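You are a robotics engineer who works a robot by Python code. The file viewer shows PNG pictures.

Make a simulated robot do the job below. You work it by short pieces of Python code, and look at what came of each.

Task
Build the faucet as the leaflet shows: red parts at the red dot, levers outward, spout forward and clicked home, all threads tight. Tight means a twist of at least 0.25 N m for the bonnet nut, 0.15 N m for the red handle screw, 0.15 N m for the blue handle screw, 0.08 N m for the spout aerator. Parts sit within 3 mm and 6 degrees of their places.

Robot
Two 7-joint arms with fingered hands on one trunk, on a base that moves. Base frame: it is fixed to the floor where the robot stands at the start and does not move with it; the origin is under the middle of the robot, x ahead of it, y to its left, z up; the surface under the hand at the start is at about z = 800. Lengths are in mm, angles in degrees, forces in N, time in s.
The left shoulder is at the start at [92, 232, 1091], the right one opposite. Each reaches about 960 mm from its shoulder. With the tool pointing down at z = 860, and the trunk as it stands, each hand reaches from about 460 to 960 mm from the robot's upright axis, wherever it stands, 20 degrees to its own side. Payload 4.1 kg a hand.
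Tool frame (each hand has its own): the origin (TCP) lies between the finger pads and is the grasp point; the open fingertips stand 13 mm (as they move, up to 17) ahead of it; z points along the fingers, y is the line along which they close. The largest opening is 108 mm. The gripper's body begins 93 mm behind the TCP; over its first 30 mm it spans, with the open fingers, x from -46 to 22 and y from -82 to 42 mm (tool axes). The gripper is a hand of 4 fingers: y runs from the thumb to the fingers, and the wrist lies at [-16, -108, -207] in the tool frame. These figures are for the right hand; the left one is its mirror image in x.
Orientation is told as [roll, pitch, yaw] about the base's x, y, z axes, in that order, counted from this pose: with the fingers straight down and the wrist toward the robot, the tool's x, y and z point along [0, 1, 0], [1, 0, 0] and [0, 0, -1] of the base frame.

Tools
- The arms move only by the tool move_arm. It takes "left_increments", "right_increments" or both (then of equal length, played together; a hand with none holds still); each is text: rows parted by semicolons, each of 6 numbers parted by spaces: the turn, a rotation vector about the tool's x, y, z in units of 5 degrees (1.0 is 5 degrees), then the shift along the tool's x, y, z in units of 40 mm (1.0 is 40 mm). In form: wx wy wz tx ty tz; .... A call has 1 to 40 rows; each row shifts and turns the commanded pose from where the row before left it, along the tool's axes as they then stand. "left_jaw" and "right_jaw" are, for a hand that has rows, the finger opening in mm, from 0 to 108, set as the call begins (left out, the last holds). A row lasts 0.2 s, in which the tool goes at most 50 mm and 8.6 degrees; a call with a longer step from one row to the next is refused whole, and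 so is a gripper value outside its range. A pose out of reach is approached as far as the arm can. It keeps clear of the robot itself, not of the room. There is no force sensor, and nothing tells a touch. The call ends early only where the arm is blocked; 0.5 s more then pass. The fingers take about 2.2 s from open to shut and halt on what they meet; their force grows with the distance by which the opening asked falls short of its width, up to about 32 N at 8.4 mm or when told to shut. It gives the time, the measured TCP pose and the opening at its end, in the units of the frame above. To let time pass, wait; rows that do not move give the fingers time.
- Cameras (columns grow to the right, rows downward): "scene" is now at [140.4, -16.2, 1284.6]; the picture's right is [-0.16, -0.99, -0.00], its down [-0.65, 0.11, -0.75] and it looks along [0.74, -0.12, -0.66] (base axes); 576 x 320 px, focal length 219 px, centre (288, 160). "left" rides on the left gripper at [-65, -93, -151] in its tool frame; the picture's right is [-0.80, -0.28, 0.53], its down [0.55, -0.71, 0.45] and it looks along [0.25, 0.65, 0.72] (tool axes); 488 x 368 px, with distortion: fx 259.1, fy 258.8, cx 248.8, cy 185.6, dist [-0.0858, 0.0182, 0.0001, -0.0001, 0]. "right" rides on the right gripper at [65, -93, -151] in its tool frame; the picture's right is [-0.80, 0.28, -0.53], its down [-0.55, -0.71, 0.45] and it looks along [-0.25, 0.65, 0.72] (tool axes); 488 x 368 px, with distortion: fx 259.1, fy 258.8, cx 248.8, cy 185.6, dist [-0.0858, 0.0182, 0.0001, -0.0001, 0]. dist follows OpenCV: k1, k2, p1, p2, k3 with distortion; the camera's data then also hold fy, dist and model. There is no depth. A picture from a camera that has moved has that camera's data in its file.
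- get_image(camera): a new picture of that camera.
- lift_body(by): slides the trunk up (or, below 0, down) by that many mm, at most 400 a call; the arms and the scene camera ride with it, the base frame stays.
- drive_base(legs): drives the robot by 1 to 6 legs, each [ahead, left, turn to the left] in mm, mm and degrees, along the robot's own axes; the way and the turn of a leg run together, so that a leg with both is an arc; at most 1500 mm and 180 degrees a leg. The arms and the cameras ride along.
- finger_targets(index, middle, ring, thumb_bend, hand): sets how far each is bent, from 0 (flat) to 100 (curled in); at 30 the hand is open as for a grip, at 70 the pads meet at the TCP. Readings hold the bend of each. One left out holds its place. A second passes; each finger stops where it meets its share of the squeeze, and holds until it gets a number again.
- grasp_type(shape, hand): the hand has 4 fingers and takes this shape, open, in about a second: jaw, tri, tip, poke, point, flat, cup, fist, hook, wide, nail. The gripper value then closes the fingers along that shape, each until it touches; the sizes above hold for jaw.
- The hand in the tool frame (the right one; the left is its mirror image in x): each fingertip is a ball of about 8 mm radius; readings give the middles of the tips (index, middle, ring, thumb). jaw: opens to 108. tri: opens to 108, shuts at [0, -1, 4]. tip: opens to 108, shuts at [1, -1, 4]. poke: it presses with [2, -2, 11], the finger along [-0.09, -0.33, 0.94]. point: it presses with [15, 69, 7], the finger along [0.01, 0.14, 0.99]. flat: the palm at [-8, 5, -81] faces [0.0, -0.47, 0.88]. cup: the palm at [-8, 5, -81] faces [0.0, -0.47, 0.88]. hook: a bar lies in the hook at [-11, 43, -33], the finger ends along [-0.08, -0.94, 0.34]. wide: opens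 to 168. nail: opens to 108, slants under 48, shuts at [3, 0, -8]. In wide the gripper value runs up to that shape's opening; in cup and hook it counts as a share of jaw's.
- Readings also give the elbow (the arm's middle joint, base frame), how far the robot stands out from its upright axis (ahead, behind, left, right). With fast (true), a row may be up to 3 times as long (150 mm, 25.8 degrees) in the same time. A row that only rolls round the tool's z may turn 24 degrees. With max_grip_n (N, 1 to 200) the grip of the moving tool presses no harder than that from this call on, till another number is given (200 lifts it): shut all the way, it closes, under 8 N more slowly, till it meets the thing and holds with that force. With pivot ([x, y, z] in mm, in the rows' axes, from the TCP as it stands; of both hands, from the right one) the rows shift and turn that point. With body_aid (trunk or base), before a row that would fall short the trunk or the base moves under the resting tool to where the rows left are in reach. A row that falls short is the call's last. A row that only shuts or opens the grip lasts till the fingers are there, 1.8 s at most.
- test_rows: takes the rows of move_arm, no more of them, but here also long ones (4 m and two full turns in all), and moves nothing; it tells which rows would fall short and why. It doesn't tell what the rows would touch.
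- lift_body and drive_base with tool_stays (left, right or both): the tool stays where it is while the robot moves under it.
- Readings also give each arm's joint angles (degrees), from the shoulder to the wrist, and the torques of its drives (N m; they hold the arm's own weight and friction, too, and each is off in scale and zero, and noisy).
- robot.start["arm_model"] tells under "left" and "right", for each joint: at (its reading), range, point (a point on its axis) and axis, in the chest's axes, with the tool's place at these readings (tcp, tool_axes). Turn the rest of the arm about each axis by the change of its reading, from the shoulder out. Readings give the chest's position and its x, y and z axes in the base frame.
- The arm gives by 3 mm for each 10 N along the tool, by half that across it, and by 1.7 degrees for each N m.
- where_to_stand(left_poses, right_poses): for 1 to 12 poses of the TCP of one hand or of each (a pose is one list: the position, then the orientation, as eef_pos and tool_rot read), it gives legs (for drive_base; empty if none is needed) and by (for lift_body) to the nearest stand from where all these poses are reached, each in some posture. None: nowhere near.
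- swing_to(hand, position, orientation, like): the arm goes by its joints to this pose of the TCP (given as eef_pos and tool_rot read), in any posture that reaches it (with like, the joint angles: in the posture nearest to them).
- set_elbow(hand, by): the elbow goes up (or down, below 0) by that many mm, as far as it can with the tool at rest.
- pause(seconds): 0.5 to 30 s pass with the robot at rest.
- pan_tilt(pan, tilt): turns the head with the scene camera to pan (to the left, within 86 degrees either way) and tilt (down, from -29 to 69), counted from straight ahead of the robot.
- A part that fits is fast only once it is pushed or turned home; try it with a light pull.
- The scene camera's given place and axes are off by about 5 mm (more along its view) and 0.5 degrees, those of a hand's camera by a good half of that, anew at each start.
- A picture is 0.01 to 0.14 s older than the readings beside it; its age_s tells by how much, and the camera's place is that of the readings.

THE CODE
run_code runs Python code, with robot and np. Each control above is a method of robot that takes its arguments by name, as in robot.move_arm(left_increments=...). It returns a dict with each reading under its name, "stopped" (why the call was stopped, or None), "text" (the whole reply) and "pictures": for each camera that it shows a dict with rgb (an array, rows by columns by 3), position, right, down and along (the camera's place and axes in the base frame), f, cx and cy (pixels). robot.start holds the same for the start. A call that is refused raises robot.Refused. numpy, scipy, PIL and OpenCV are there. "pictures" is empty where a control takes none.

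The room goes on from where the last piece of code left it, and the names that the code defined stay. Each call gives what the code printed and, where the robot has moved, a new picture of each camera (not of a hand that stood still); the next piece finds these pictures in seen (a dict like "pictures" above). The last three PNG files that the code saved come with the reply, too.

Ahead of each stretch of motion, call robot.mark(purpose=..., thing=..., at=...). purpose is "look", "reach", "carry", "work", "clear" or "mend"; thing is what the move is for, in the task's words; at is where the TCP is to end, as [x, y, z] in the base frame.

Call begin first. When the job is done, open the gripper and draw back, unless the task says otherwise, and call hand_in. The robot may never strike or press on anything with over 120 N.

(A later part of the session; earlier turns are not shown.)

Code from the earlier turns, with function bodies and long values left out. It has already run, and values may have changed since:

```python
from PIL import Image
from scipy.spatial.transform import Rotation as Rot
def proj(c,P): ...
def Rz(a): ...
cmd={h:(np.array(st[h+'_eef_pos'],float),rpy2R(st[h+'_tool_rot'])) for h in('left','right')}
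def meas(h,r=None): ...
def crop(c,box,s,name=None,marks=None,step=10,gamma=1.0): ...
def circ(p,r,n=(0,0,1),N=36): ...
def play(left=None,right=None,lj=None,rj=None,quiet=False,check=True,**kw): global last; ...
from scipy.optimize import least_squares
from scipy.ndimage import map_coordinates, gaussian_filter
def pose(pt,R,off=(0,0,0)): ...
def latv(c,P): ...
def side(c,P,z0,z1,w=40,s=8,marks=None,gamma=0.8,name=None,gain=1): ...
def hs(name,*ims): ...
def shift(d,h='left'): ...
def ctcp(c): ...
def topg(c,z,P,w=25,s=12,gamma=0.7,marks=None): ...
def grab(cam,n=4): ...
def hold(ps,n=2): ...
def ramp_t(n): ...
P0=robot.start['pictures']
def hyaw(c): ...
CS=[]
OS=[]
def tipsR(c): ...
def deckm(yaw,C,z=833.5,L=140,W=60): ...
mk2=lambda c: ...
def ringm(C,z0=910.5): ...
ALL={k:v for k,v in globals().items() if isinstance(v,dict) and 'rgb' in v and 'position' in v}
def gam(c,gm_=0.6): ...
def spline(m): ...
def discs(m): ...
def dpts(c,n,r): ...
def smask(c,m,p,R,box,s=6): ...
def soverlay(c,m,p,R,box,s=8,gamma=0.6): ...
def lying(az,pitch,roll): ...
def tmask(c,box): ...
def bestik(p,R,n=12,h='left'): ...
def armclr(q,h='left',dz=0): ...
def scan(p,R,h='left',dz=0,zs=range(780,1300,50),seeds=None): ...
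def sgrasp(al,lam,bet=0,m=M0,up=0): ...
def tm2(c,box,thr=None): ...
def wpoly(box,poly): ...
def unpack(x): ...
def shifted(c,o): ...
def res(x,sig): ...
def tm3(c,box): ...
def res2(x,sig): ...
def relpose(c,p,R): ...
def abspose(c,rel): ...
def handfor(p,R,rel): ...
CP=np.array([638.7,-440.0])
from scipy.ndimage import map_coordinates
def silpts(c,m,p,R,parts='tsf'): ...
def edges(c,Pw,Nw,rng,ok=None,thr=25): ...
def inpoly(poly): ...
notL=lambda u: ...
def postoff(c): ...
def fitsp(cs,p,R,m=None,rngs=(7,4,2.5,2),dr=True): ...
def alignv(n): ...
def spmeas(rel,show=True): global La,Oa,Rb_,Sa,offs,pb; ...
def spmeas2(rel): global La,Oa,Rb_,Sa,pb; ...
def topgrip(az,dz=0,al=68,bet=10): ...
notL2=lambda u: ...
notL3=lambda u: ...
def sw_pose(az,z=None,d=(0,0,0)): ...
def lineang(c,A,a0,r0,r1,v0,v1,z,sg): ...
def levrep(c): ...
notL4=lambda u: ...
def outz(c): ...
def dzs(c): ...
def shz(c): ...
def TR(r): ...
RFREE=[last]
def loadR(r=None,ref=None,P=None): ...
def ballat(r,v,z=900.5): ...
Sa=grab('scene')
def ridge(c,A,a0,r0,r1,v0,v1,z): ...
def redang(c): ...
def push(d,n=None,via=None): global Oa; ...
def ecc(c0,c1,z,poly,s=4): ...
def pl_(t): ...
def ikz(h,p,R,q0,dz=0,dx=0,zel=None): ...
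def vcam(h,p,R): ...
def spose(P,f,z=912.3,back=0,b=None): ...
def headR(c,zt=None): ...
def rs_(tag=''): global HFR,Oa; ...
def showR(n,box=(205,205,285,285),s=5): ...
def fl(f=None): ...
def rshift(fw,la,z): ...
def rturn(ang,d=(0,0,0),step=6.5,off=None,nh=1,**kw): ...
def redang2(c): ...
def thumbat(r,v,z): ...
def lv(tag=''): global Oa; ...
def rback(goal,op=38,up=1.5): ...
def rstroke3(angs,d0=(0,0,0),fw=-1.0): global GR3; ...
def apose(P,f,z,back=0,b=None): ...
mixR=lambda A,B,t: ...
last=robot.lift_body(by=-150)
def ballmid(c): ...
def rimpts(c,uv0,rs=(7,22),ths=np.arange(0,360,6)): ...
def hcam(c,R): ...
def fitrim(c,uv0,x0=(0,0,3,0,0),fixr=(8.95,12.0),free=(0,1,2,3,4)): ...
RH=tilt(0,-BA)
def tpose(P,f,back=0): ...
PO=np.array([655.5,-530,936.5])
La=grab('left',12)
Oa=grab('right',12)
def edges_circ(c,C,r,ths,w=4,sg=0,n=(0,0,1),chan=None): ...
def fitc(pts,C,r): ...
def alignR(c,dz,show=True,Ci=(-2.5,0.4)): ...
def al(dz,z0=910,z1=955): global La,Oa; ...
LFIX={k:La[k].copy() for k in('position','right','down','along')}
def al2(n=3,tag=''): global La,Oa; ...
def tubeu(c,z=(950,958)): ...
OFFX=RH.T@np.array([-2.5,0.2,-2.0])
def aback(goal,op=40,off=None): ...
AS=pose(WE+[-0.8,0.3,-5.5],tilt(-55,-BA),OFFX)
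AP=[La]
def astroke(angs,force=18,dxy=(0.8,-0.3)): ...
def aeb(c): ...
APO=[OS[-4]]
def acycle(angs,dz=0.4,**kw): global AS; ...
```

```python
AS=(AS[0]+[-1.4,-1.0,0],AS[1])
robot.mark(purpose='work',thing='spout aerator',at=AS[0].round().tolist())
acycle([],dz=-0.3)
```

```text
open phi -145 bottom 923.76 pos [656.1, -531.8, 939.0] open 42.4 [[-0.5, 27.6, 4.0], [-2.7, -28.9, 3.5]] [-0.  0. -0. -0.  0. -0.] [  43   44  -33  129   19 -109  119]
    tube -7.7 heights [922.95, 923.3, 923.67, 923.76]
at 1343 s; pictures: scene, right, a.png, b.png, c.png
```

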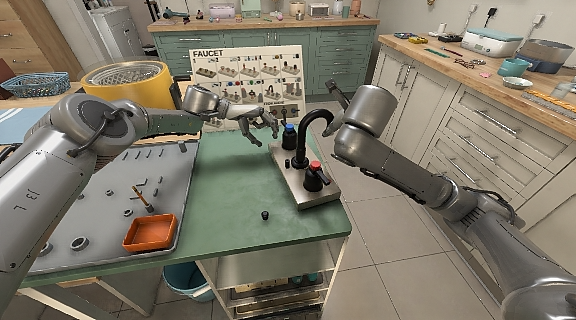

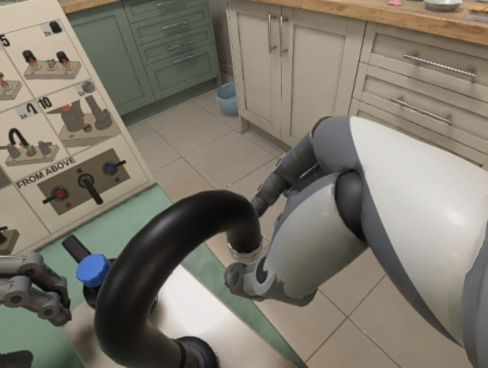

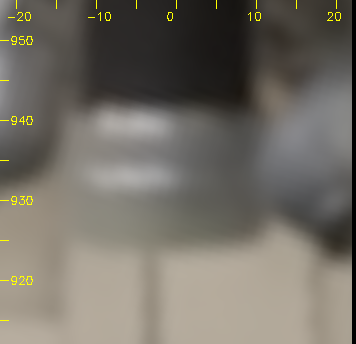

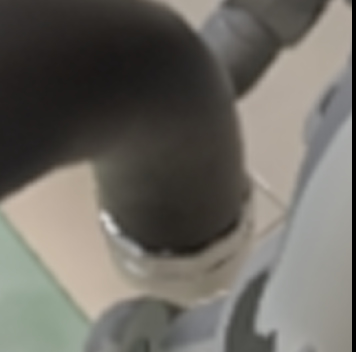

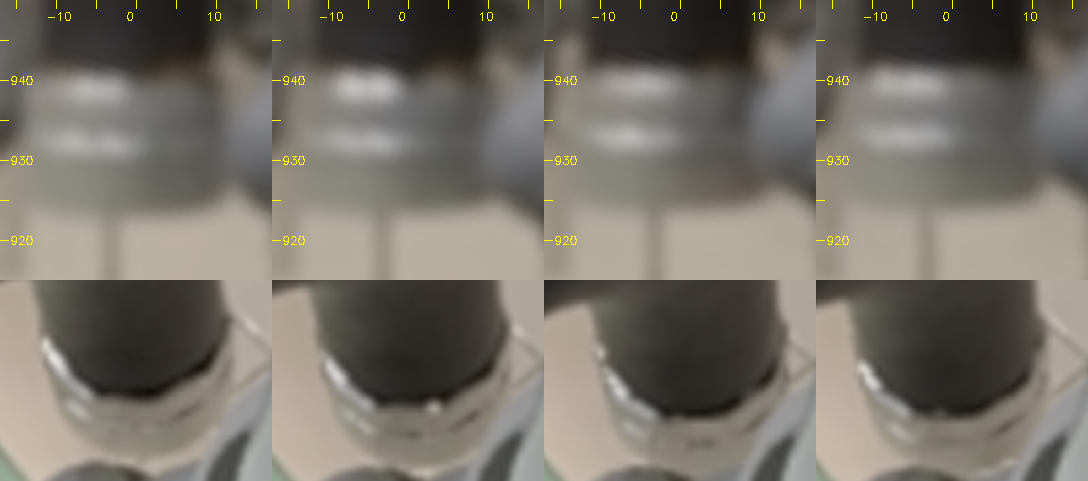

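```python
def aphase(c,span=(-80,80),plot=None):
    h=hcam(c,RH);y=hyaw(c);C=np.array([-2.,-1.,5.5]);az=np.degrees(np.arctan2(*(h['position'][1::-1]-C[1::-1])));ths=az+np.arange(span[0],span[1]+1,2.)
    for w in(5,3,2):
        pts=edges_circ(h,C,12,ths,w,1);x,e=fitc(pts,C,12);C[:2]=x
    pts=edges_circ(h,C,12,ths,1.6,1);r=np.linalg.norm(pts[:,:2]-C[:2],axis=1);t=np.radians(ths);wt=np.clip(pts[:,2]/np.median(pts[:,2]),0,1)
    A=np.c_[np.ones_like(t),np.cos(t),np.sin(t),np.cos(10*t),np.sin(10*t)]
    o=least_squares(lambda x:(A@x-r)*wt,np.r_[12,0,0,0,0],loss='cauchy',f_scale=0.2);ph_=np.degrees(np.arctan2(o.x[4],o.x[3]))/10
    V=np.array([[C[0]+12.4*np.cos(np.radians(ph_+36*k)),C[1]+12.4*np.sin(np.radians(ph_+36*k)),C[2]] for k in range(10)])
    if plot is not None: plot.append(crop(h,(220,225,270,265),7,step=0,gamma=0.7,marks=[(V,(255,0,0))]))
    return round(float((ph_+y)%36),1),round(float(np.hypot(*o.x[3:])),2),round(float(np.median(abs(o.fun))),2),C[:2].round(1)
pp=[]
for c in APO: print(aphase(c,plot=pp),aphase(c,(-30,80)))
hs('a.png',*pp)
hs('b.png',*[topg(hcam(c,RH),5.5,(-2,-1),18,9.5,0.7) for c in APO])
```

```text
(0.7, 0.19, 0.09, array([-1.6, -0. ])) (6.3, 0.16, 0.08, array([-1.9,  0.2]))
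(7.8, 0.12, 0.11, array([-2.5, -1.1])) (12.5, 0.15, 0.06, array([-2.6, -1. ]))
(7.0, 0.07, 0.1, array([-3.8, -2.5])) (12.3, 0.14, 0.05, array([-4.1, -2.2]))
(7.8, 0.18, 0.11, array([-3.9, -0.7])) (9.7, 0.2, 0.09, array([-4.5, -0.4]))
at 1343 s; pictures: a.png, b.png
```

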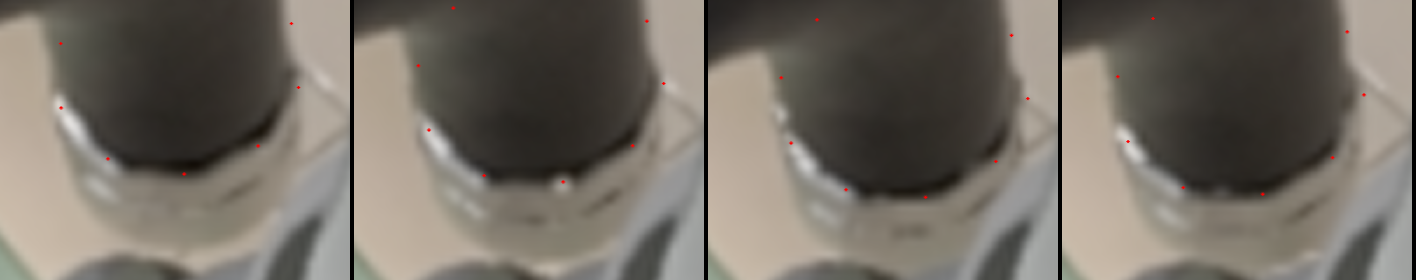

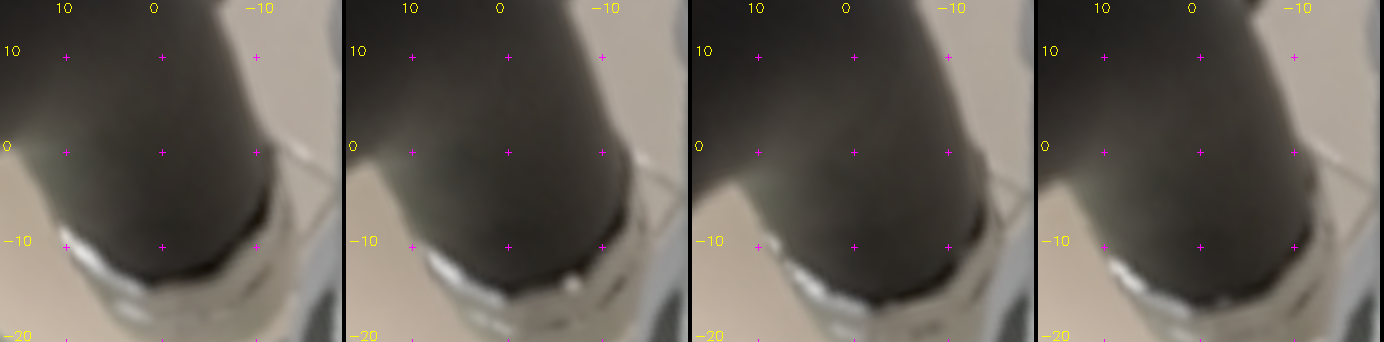

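```python
robot.mark(purpose='work',thing='spout aerator',at=cmd['right'][0].round().tolist())
cmd['right']=cmd['right']
astroke([31,31,32],force=20)
for c in OS[-4:]: print(round(hyaw(c)),aphase(c,(15,85)))
print(aphase(APO[-1],(15,85)))
```

```text
grip phi -145 bottom 923.83 pos [656.0, -532.2, 938.6] open 19.2 [[0.6, 13.1, 4.2], [-1.0, -20.6, 1.7]] [-0.2  1.1 -0.7  0.1  0.   0.1] [  43   44  -33  129   19 -109  119]
31 phi -114 bottom 924.17 pos [657.9, -531.0, 939.5] open 19.6 [[1.2, 13.8, 3.7], [-1.0, -20.6, 1.7]] [-1.7  2.2 -0.7 -0.1 -0.1 -0.1] [ 37  53 -22 127  42 -81  93]
    tube -13.8
57 (35.7, 0.43, 0.06, array([-2.5, -2.6]))
-55 (10.4, 0.21, 0.04, array([-4.3, -0.4]))
-55 (20.6, 0.09, 0.04, array([-4.3, -0.3]))
-24 (25.5, 0.26, 0.05, array([-5.6,  0.5]))
(10.4, 0.21, 0.04, array([-4.3, -0.4]))
at 1347 s; pictures: scene, right, a.png, b.png
```

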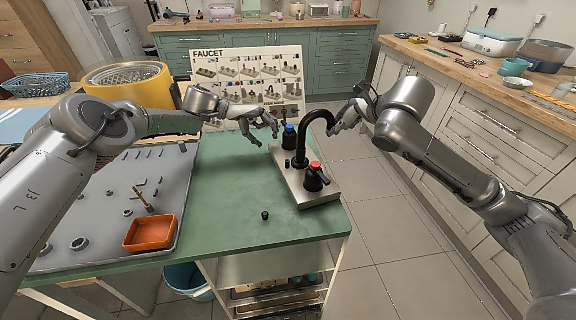

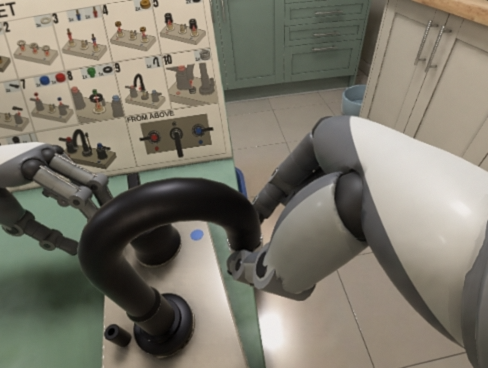

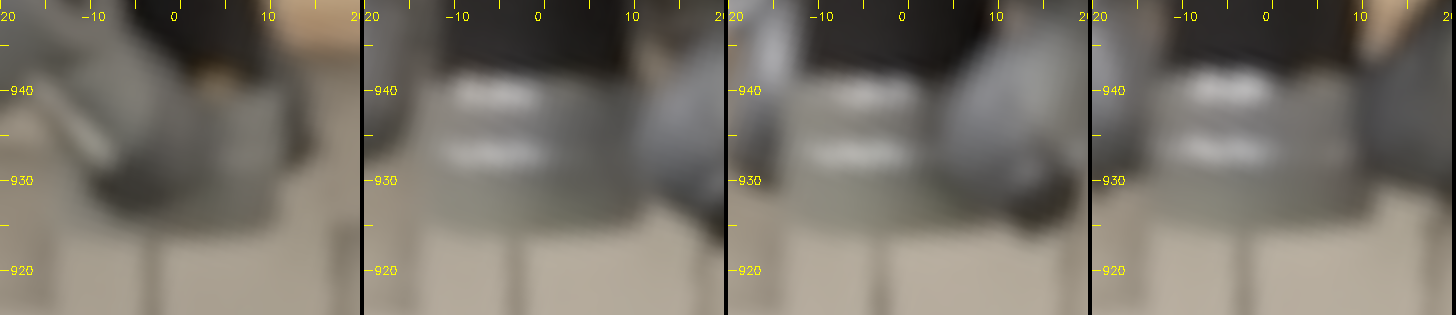

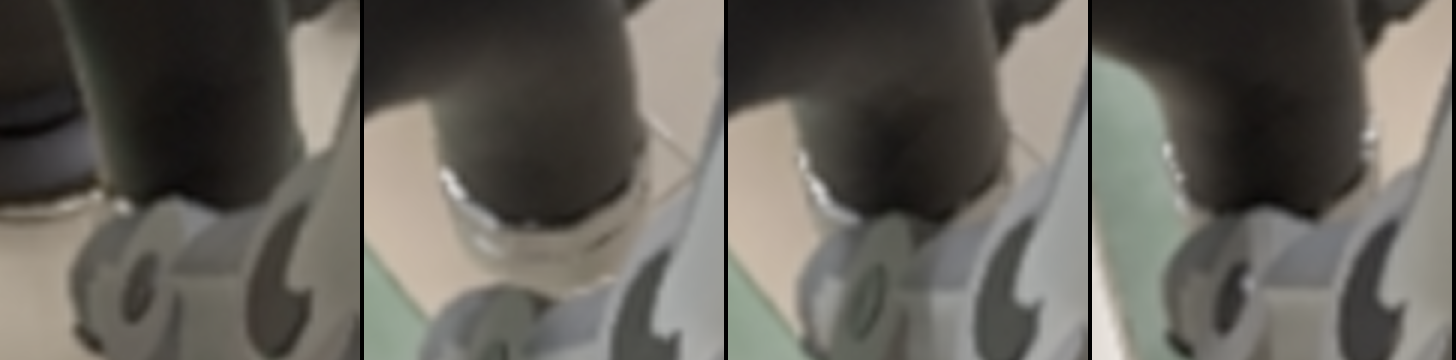

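```python
rturn(31,(0.2,-0.1,0.1),off=OFFX,step=7);al2(1,'62');print(tubeu(La))
rturn(32,(0.2,-0.1,0.1),off=OFFX,step=7);al2(1,'94');print(tubeu(La))
acycle([],dz=0)
n=6;hs('a.png',*[side(c,PO,915,950,17,7.5,None,0.7) for c in CS[-n:]]);hs('b.png',*[crop(c,(220,220,270,270),5.2,step=0,gamma=0.7) for c in OS[-n:]])
for c in APO[-2:]: print(aphase(c),aphase(c,(-30,80)))
```

```text
62 phi -83 bottom 923.92 pos [659.9, -528.3, 937.9] open 19.6 [[1.2, 13.8, 3.7], [-1.0, -20.6, 1.7]] [-1.5  1.6 -3.4 -0.1 -0.1 -0.3] [ 39  57 -18 114  76 -68  53]
-7.4
94 phi -51 bottom 924.26 pos [659.1, -526.9, 938.8] open 19.6 [[1.2, 13.8, 3.7], [-1.3, -20.3, 1.7]] [-4.4 -1.3 -2.6 -0.1  0.  -0. ] [ 50  52 -18  92 103 -83  13]
-14.7
open phi -145 bottom 924.08 pos [655.5, -533.8, 937.2] open 42.3 [[-0.3, 28.2, 5.1], [-1.8, -28.0, 2.6]] [-0.  0. -0. -0.  0. -0.] [  43   46  -34  130   20 -107  121]
    tube -8.0 heights [922.95, 923.3, 923.67, 923.76, 924.08]
(7.8, 0.18, 0.11, array([-3.9, -0.7])) (9.7, 0.2, 0.09, array([-4.5, -0.4]))
(5.6, 0.26, 0.08, array([-4.9,  0.3])) (7.5, 0.24, 0.08, array([-5.4,  0.5]))
at 1355 s; pictures: scene, right, c.png, a.png, b.png
```

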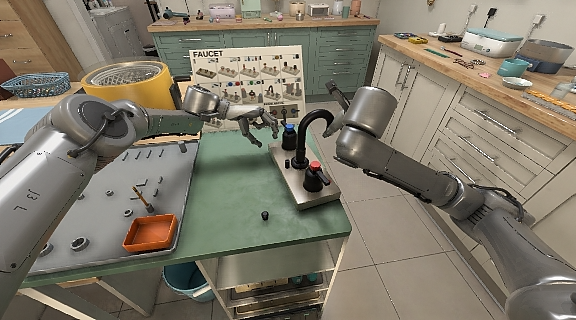

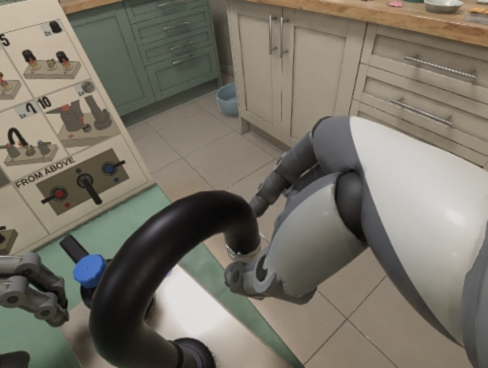

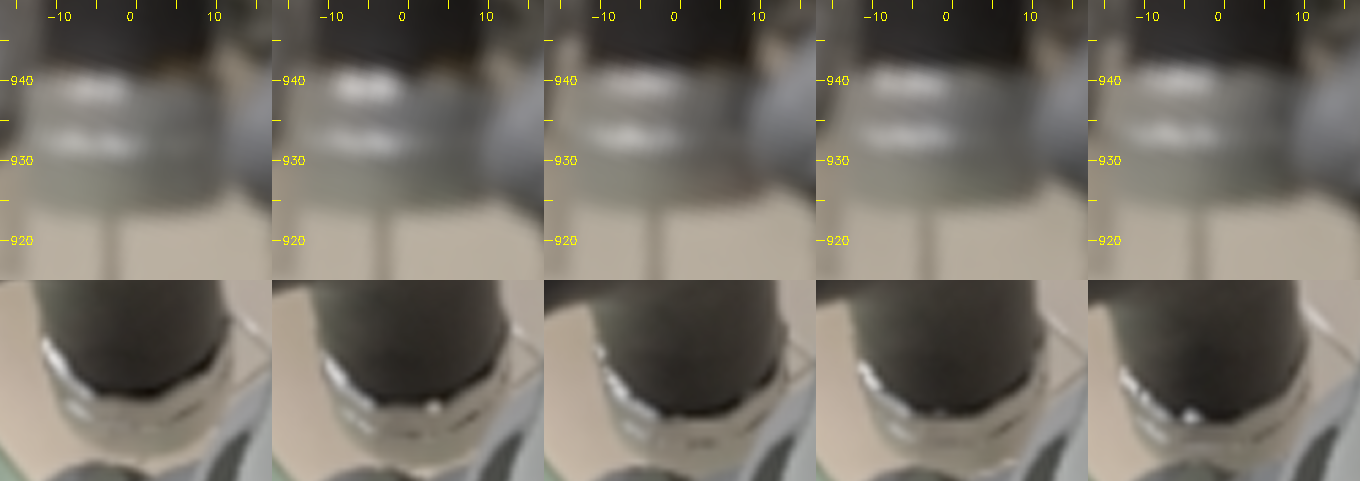

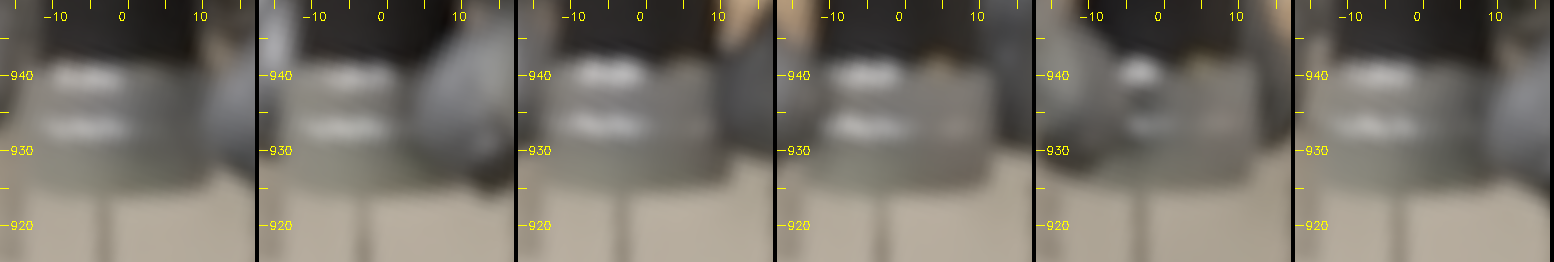

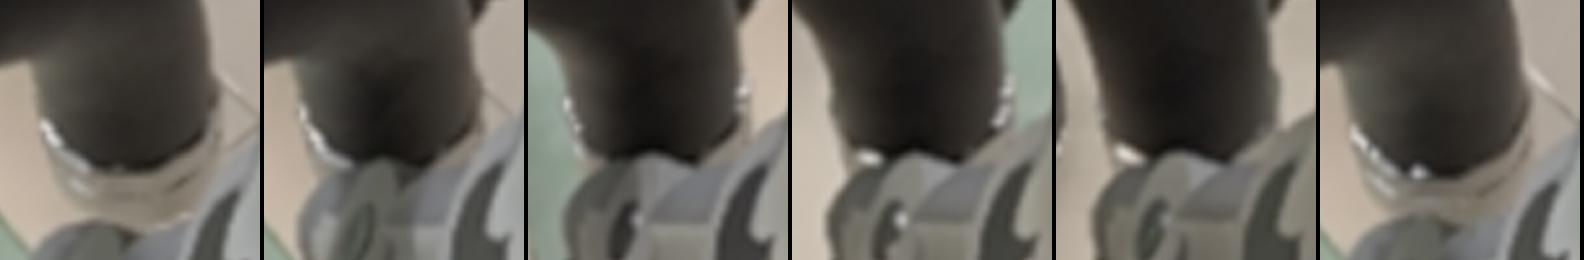

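```python
def astroke(angs,force=20,dxy=(0.8,-0.3),d0=(0,0,0)):
    play(right=hold([shift(d0,'right')],1),rj=0,max_grip_n=force,quiet=True);al2(1,'grip')
    for a in angs:
        k=a/110;rturn(a,(dxy[0]*k,dxy[1]*k,0.3*k),off=OFFX,step=7);al2(1,str(a));print('    tube',tubeu(La),aphase(Oa,(15,85)))
        if np.hypot(*loadR()[:2])>12 or last['right_opening']<12:break
    n=len(angs)+1;hs('a.png',*[side(c,PO,915,950,20,9,None,0.7) for c in CS[-n:]]);hs('b.png',*[crop(c,(215,215,275,275),6,step=0,gamma=0.7) for c in OS[-n:]])
robot.mark(purpose='work',thing='spout aerator',at=cmd['right'][0].round().tolist())
AS=(AS[0]+[-0.8,1.6,0.3],AS[1])
astroke([37,37,38],d0=(-0.8,1.6,0.3),dxy=(1.6,-1.9))
```

```text
grip phi -145 bottom 924.19 pos [655.3, -530.1, 937.7] open 30.8 [[1.2, 21.5, 3.8], [-0.5, -22.4, 3.3]] [ 2.3 -1.6 -0.8  0.2 -0.1  0.3] [  44   46  -34  130   20 -107  121]
37 phi -108 bottom 923.99 pos [654.7, -529.6, 938.6] open 26.1 [[16.8, 9.0, 2.7], [-0.1, -17.1, 2.2]] [ 1.5 -2.   1.  -0.  -0.1  0.2] [ 37  57 -23 126  49 -74  88]
    tube -16.4 (22.8, 0.29, 0.07, array([-1.5,  1.4]))
37 phi -71 bottom 925.84 pos [656.0, -523.2, 940.8] open 11.5 [[3.6, 1.0, 1.1], [1.6, -5.6, 0.0]] [  5.3 -10.8  -3.4   0.1  -0.    0.1] [ 44  58 -21 107  90 -68  38]
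    tube -12.4 (4.8, 0.06, 0.05, array([-1., -0.]))
at 1361 s; pictures: scene, right, a.png, b.png
```

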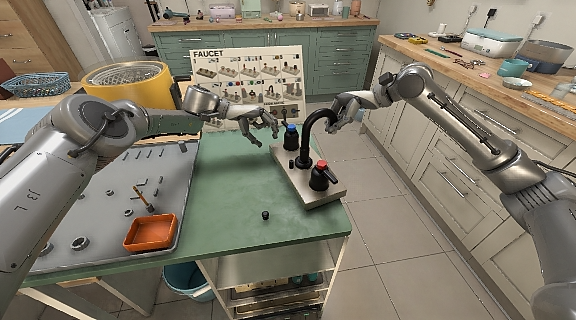

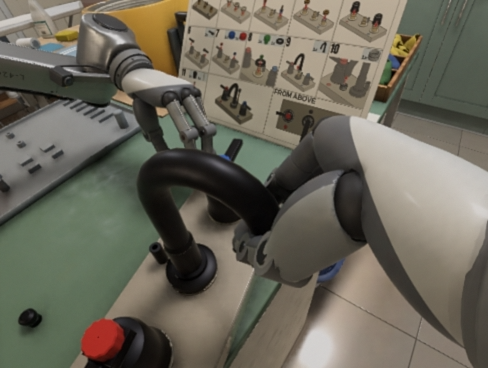

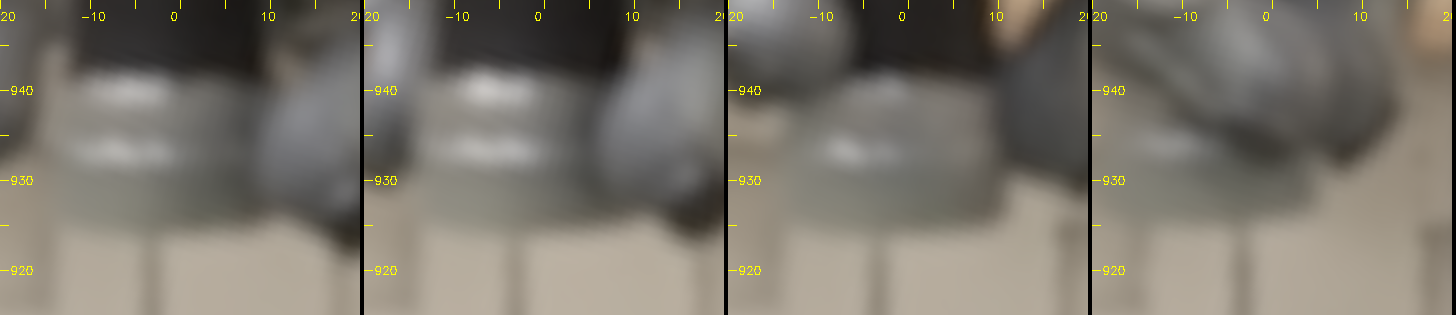

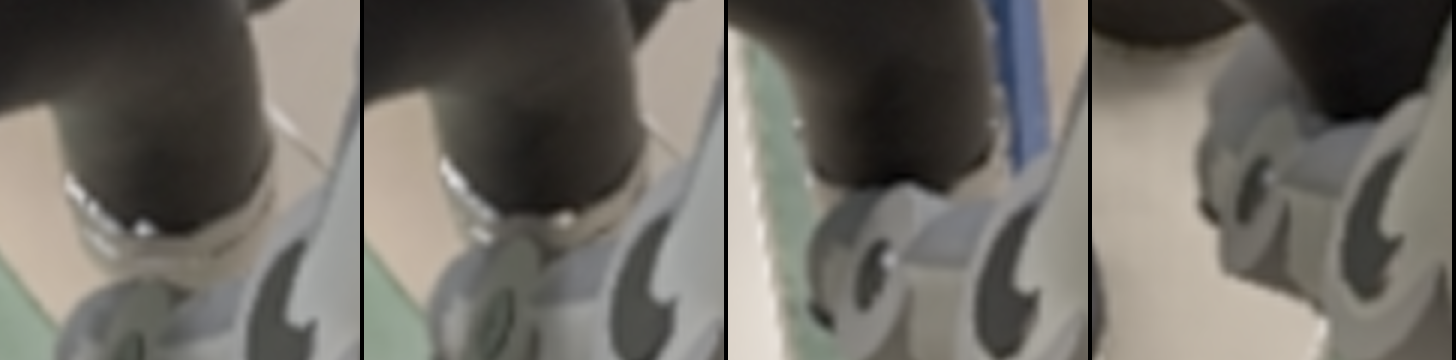

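```python
print(last['text'])
Sb=grab('scene',8);La=grab('left',8);La.update(LFIX);Oa=grab('right',8)
hs('a.png',crop(Sa,(255,95,375,235),5,gamma=0.8),crop(Sb,(255,95,375,235),5,gamma=0.8))
hs('b.png',crop(AP[-1],(220,0,488,230),2.8,step=0,gamma=0.7),crop(La,(220,0,488,230),2.8,step=0,gamma=0.7))
hs('c.png',topg(Sb,833.5,(640,-450),170,2.2,0.8),topg(Oa,831.5,(640,-450),170,2.2,0.8))
```

```text
time_s: 1360.7
left_eef_pos: [737.4, -347.4, 868.2]
left_tool_rot: [-20.1, -24.8, -80.0]
left_opening: 42.0
left_shape: tri
left_bend: [55.0, 55.0, 95.0, 53.0]
left_fingertips: [[-8.0, 27.9, 4.5], [9.1, 26.4, 3.7], [27.4, -7.0, -60.5], [1.9, -29.6, 3.0]]
left_joint angles: [92.2, 23.7, -131.0, 41.5, 34.5, 68.3, 85.4]
left_joint torques: [37.8, 7.51, 5.74, -8.61, 1.62, 0.4, -0.13]
left_elbow: [473.7, -52.8, 1088.8]
right_eef_pos: [656.0, -523.2, 940.8]
right_tool_rot: [38.3, 0.1, 19.3]
right_opening: 11.5
right_shape: tip
right_bend: [73.0, 100.0, 100.0, 64.0]
right_fingertips: [[3.6, 1.0, 1.1], [-8.6, -2.4, -63.4], [-27.0, -4.2, -70.4], [1.6, -5.6, 0.0]]
right_joint angles: [44.0, 58.2, -20.6, 107.0, 89.9, -67.8, 37.9]
right_joint torques: [19.49, 16.77, 10.51, -1.98, -2.98, -0.12, -0.33]
right_elbow: [309.6, -828.7, 965.2]
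right joints allow a turn about the tool's z of: [160.0, -100.0]
trunk travel left (down, up): [-575.0, 365.0]
robot x, y, heading: [-1.3, -301.2, -0.4]
stands out: [842.0, 289.0, 330.0, 611.0]
chest position: [3.1, -303.2, 1067.8]
chest axes: [[1.0, -0.003, -0.0042], [0.003, 1.0, -0.0005], [0.0042, 0.0005, 1.0]]
head pan, tilt: [-9.5, 40.9]
at 1361 s; pictures: a.png, b.png, c.png
```

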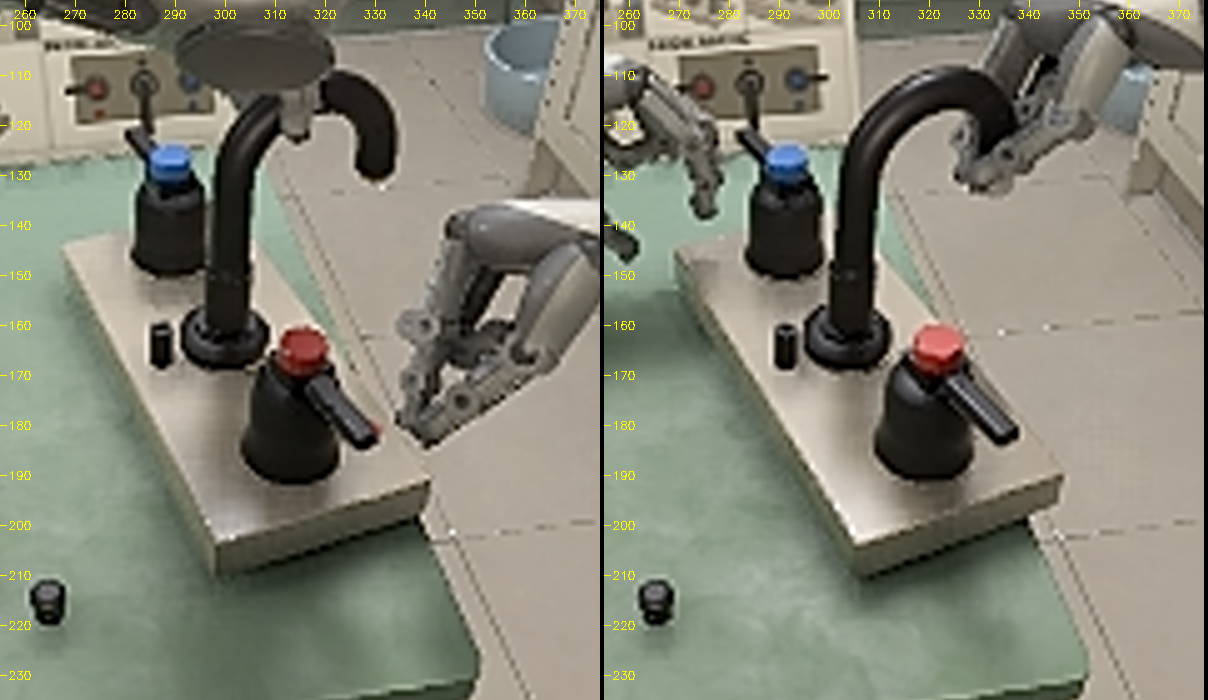

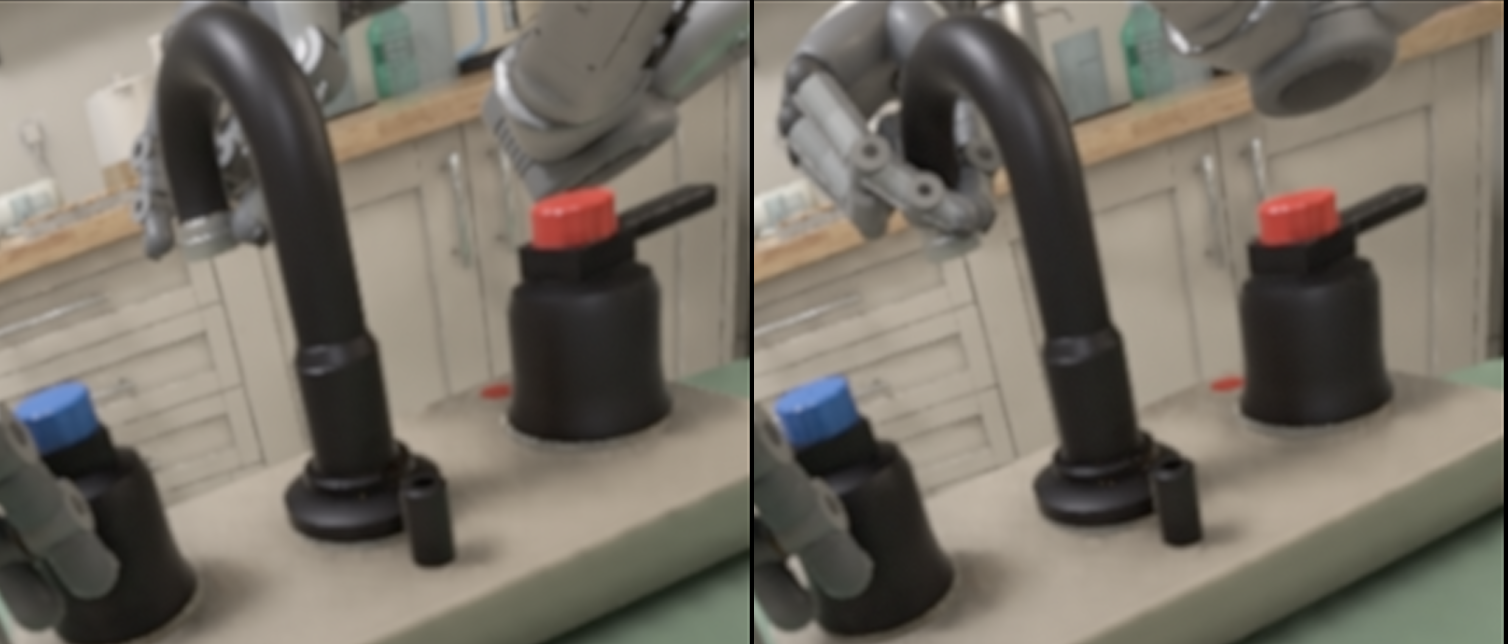

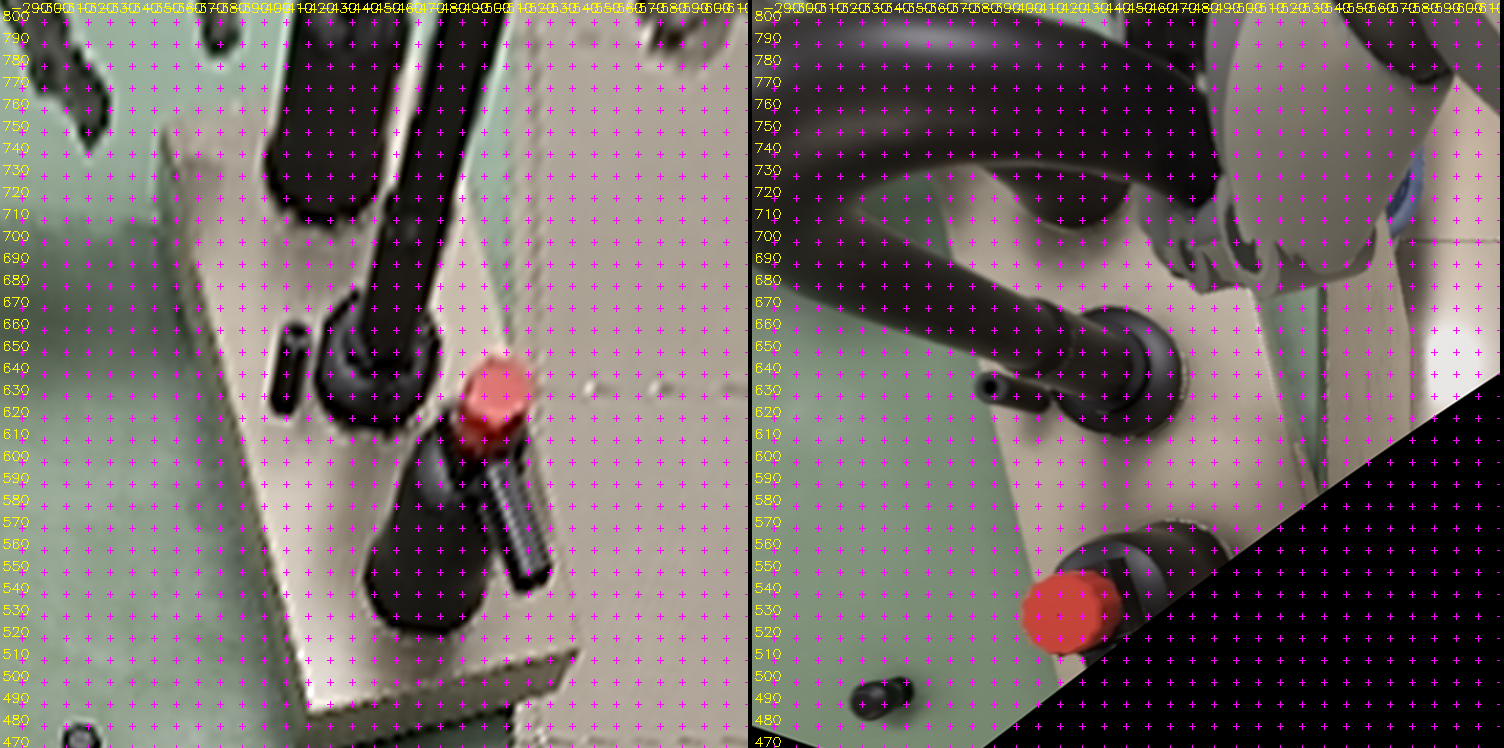

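```python
robot.mark(purpose='mend',thing='spout aerator',at=cmd['right'][0].round().tolist())
r=play(right=hold([cmd['right']],1),rj=48);RFREE.append(r)
La=grab('left',12);La.update(LFIX);Oa=grab('right',8);Sb=grab('scene',8);print(last['right_fingertips'],ctcp(Oa)[0])
hs('a.png',side(La,PO,905,965,40,9,None,0.7),crop(Oa,(200,170,320,290),4.5,gamma=0.7,marks=[tipsR(Oa)[[0,3]]]))
print(lineang(Oa,CP,14,-100,-30,48,66,831.5,0),lineang(Oa,CP,14,-30,40,-80,-62,831.5,0))
```

```text
right t 1362.5 pos [ 656.9 -527.8  939.7] rot [38.4, 0.2, 19.2] err [ 3.35  0.57 -0.4 ] [0.31 0.32 0.2 ] open 50.9 q [ 44  58 -20 106  90 -68  37] 
[[0.6, 31.3, 3.9], [-8.2, -3.8, -50.5], [-27.1, -8.0, -59.6], [-2.8, -33.3, 2.7]] [ 658.19 -527.65  938.53]
(5.4, 55.7, 2.71) (15.4, -71.2, 2.74)
at 1362 s; pictures: scene, right, a.png
```

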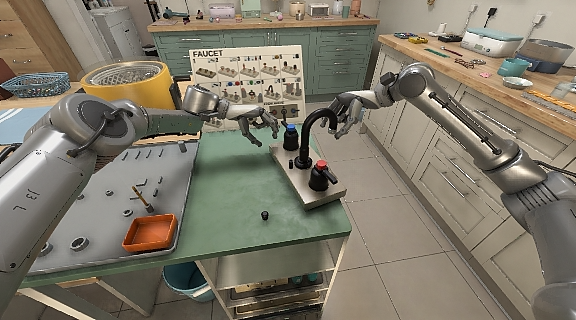

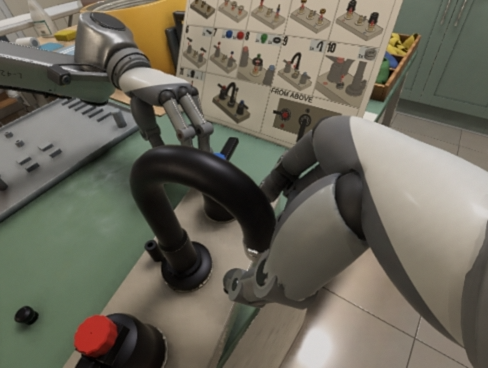

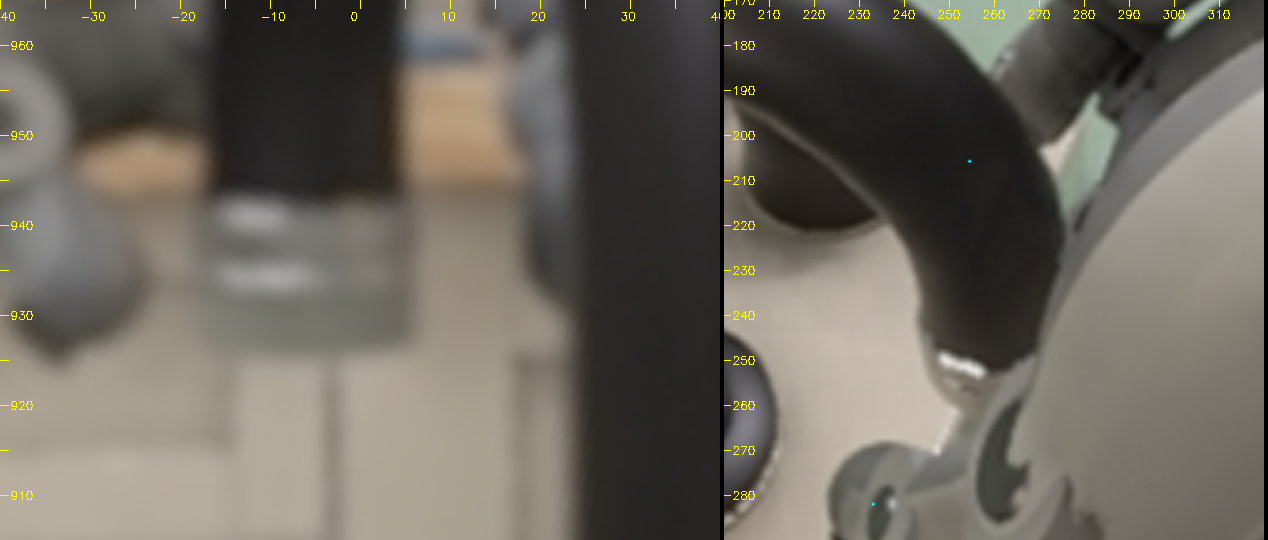

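```python
def outletH(c,C0,z,span=(-80,80)):
    h=hcam(c,RH);C=np.r_[C0,z];az=np.degrees(np.arctan2(*(h['position'][1::-1]-C[1::-1])));ths=az+np.arange(span[0],span[1]+1,4.)
    for w in(5,3,2):
        x,e=fitc(edges_circ(h,C,12,ths,w,1),C,12);C[:2]=x
    return C,e,crop(h,(215,215,285,275),8,step=0,gamma=0.7,marks=[(circ(C,12),(0,255,0)),(circ(C-[0,0,18],11.5),(255,0,0))])
pT=(ctcp(Oa)[0]+meas('right')[0])/2
C,e,im=outletH(Oa,(-2,-10),942-pT[2]+0.5,(-80,20));print(C,e,pT+Rz(hyaw(Oa))@C);hs('a.png',im)
for c in APO[-3:]:
    C_,e_2,_=outletH(c,(-3,-1),942.5-ctcp(c)[0][2]);print(C_.round(1),(ctcp(c)[0]+Rz(hyaw(c))@C_).round(1))
S0=robot.start['pictures']['scene'] if 'scene' in robot.start['pictures'] else None
print([k for k in ALL][:12])
hs('b.png',topg(P0['scene'],833.5,(640,-450),170,2.2,0.8),topg(Sb,833.5,(640,-450),170,2.2,0.8))
```

```text
[ 0.73 -9.69  3.39] 0.22031270342116455 [ 661.39 -536.65  942.5 ]
[-3.2 -2.3  4.4] [ 653.9 -530.1  942.5]
[-2.8 -0.2  3.2] [ 655.1 -530.4  942.5]
[-4.2  0.6  4. ] [ 654.6 -530.4  942.5]
['S', 'L', 'c', 'S1', 'R1', 'L1', 'O1', 'L2', 'L3', 'T3', 'T1', 'O2']
at 1362 s; pictures: a.png, b.png
```

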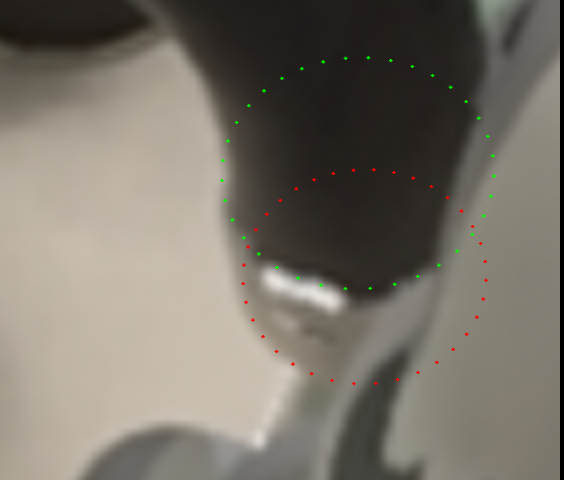

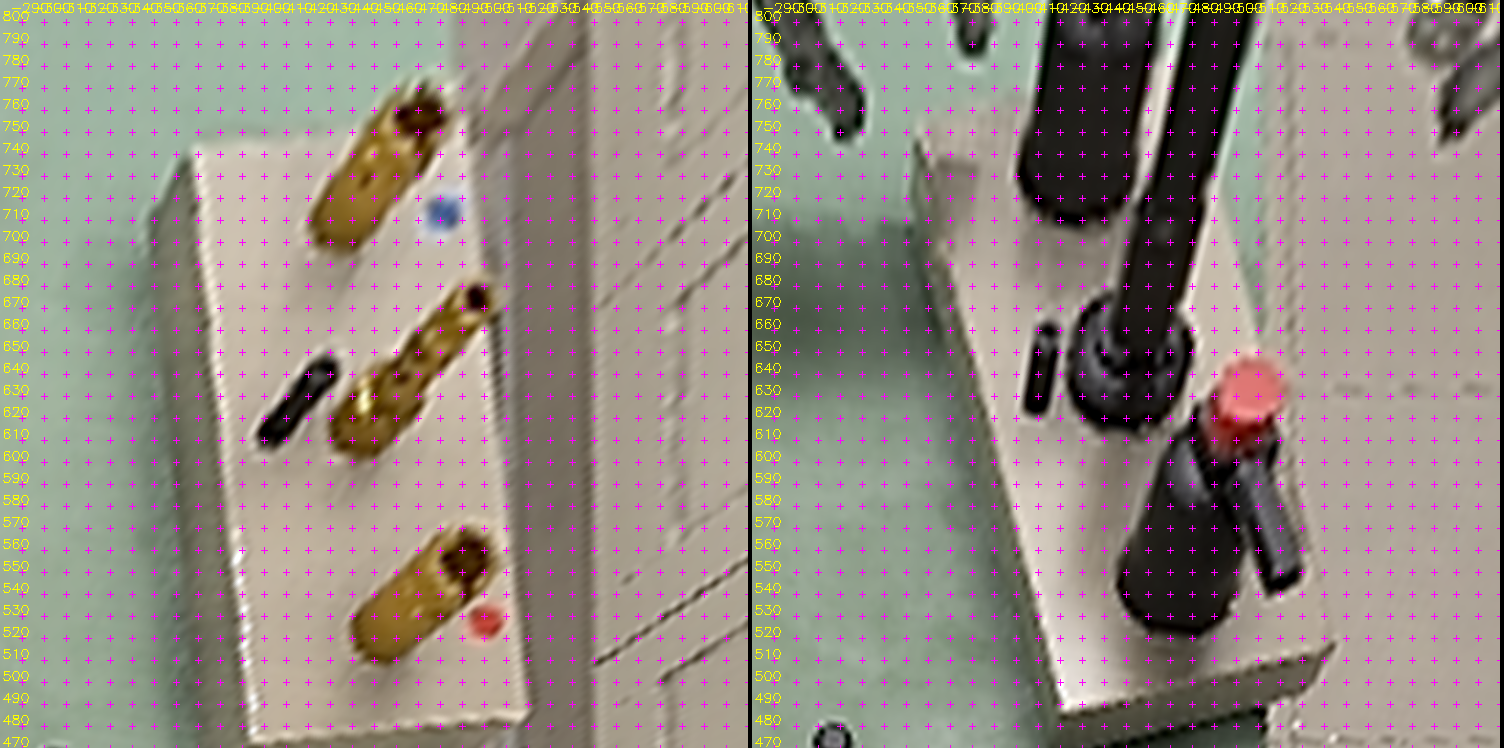

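```python
PO=np.array([660.4,-537.3,936.5])
AS=(AS[0]+[5.8,-7.0,-1.5],AS[1])
robot.mark(purpose='mend',thing='spout aerator',at=AS[0].round().tolist())
s=shift((4,-6,-1),'right');Ws=s[0]+s[1]@OFFX;Wg=AS[0]+AS[1]@OFFX;rv=Rot.from_matrix(AS[1]@s[1].T).as_rotvec()
ps=[shift((2,-3,-0.5),'right'),s]+[pose(Ws+(Wg-Ws)*k,Rot.from_rotvec(rv*k).as_matrix()@s[1],OFFX) for k in ramp_t(11)]
r=play(right=hold(ps,1),rj=40);RFREE.append(r)
def aopen():
    al2(1,'open');AP.append(La);APO.append(Oa)
    pT=(ctcp(Oa)[0]+meas('right')[0])/2;C,e,im=outletH(Oa,(-2,0),942.5-pT[2]);print('outlet in H',C.round(1),round(e,2),'world',(pT+Rz(hyaw(Oa))@C).round(1),'phase',aphase(Oa),aphase(Oa,(-30,80)),'heights',[aeb(c) for c in AP[-2:]])
    hs('a.png',side(La,PO,912,955,28,11,None,0.7),im);return C
C=aopen()
```

```text
right t 1365.7 pos [ 661.1 -537.8  936.3] rot [38.3, 0.4, -54.9] err [ 3.98 -0.92 -2.1 ] [ 0.5  -0.02  0.1 ] open 40.4 q [  44   48  -35  129   22 -105  123] 
open phi -145 bottom 924.51 pos [661.1, -537.8, 936.3] open 40.4 [[0.2, 28.0, 4.3], [-1.9, -27.8, 2.7]] [-0.  0. -0.  0.  0. -0.] [  44   48  -35  129   22 -105  123]
outlet in H [-1.4 -2.5  5.8] 0.21 world [ 658.7 -538.9  942.5] phase (25.0, 0.12, 0.1, array([-1.3, -2.4])) (29.7, 0.17, 0.08, array([-1.5, -2.3])) heights [922.81, 924.51]
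at 1366 s; pictures: scene, right, b.png, a.png
```

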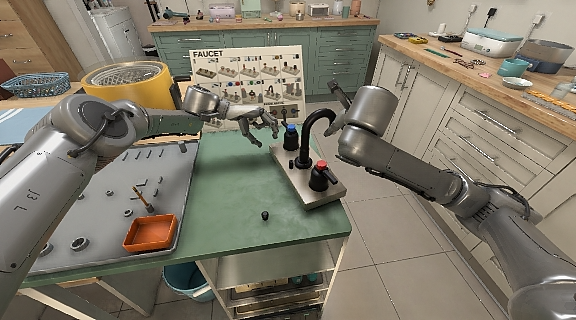

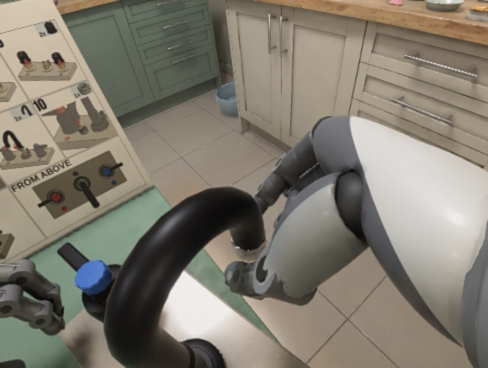

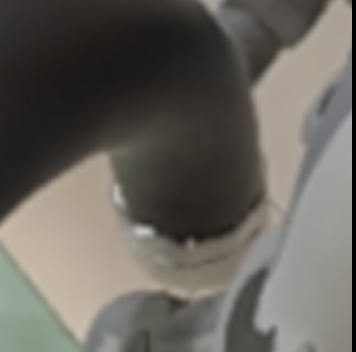

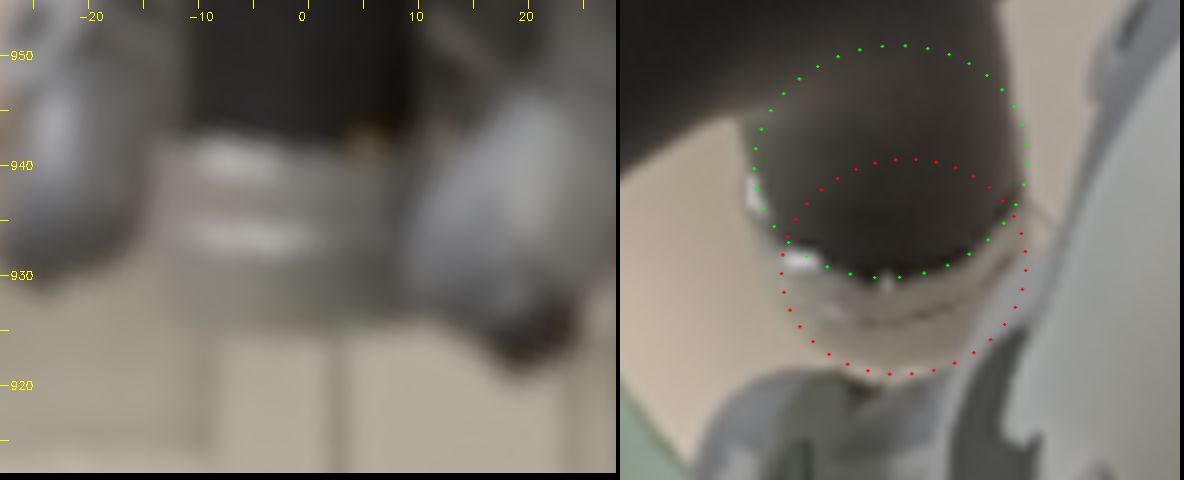

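```python
def astroke(angs,force=20,dxy=(0.8,-0.3),d0=None):
    if d0 is not None: play(right=hold([shift(d0,'right')],1),quiet=True)
    play(right=hold([cmd['right']],1),rj=0,max_grip_n=force,quiet=True)
    if last['right_opening']>22.5: play(right=hold([cmd['right']],2),quiet=True)
    n=1
    def chk(tag):
        al2(1,tag);pT=(ctcp(Oa)[0]+meas('right')[0])/2;C,e,im=outletH(Oa,(-2,0),942.5-pT[2],(20,85));F=np.array(last['right_fingertips'])
        print('     H',C.round(1),'ph',aphase(Oa,(15,85))[:2]);return abs(F[0,0]-0.5)>4 or abs(F[3,0]+0.5)>4 or not 14<last['right_opening']<23 or np.hypot(*loadR()[:2])>10
    if not chk('grip'):
        for a in angs:
            k=a/110;rturn(a,(dxy[0]*k,dxy[1]*k,0.3*k),off=OFFX,step=7);n+=1
            if chk(str(a)):break
    hs('a.png',*[side(c,PO,915,950,20,7.5,None,0.7) for c in CS[-n:]]);hs('b.png',*[crop(c,(215,215,275,275),5,step=0,gamma=0.7) for c in OS[-n:]])
robot.mark(purpose='work',thing='spout aerator',at=cmd['right'][0].round().tolist())
AS=(AS[0]+[-2.7,-1.7,0],AS[1]);OFFX=RH.T@np.array([-2.0,0.8,-2.0])
astroke([24,24,24],d0=(-2.7,-1.7,0))
```

```text
grip phi -145 bottom 924.27 pos [657.9, -538.6, 936.8] open 20.8 [[7.9, 15.0, 4.0], [-0.5, -17.9, 2.8]] [-1.9 -2.1 -1.1  0.   0.1 -0. ] [  44   48  -35  130   22 -105  123]
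     H [-0.2  1.8  5.6] ph (32.1, 0.18)
at 1368 s; pictures: scene, right, a.png, b.png
```

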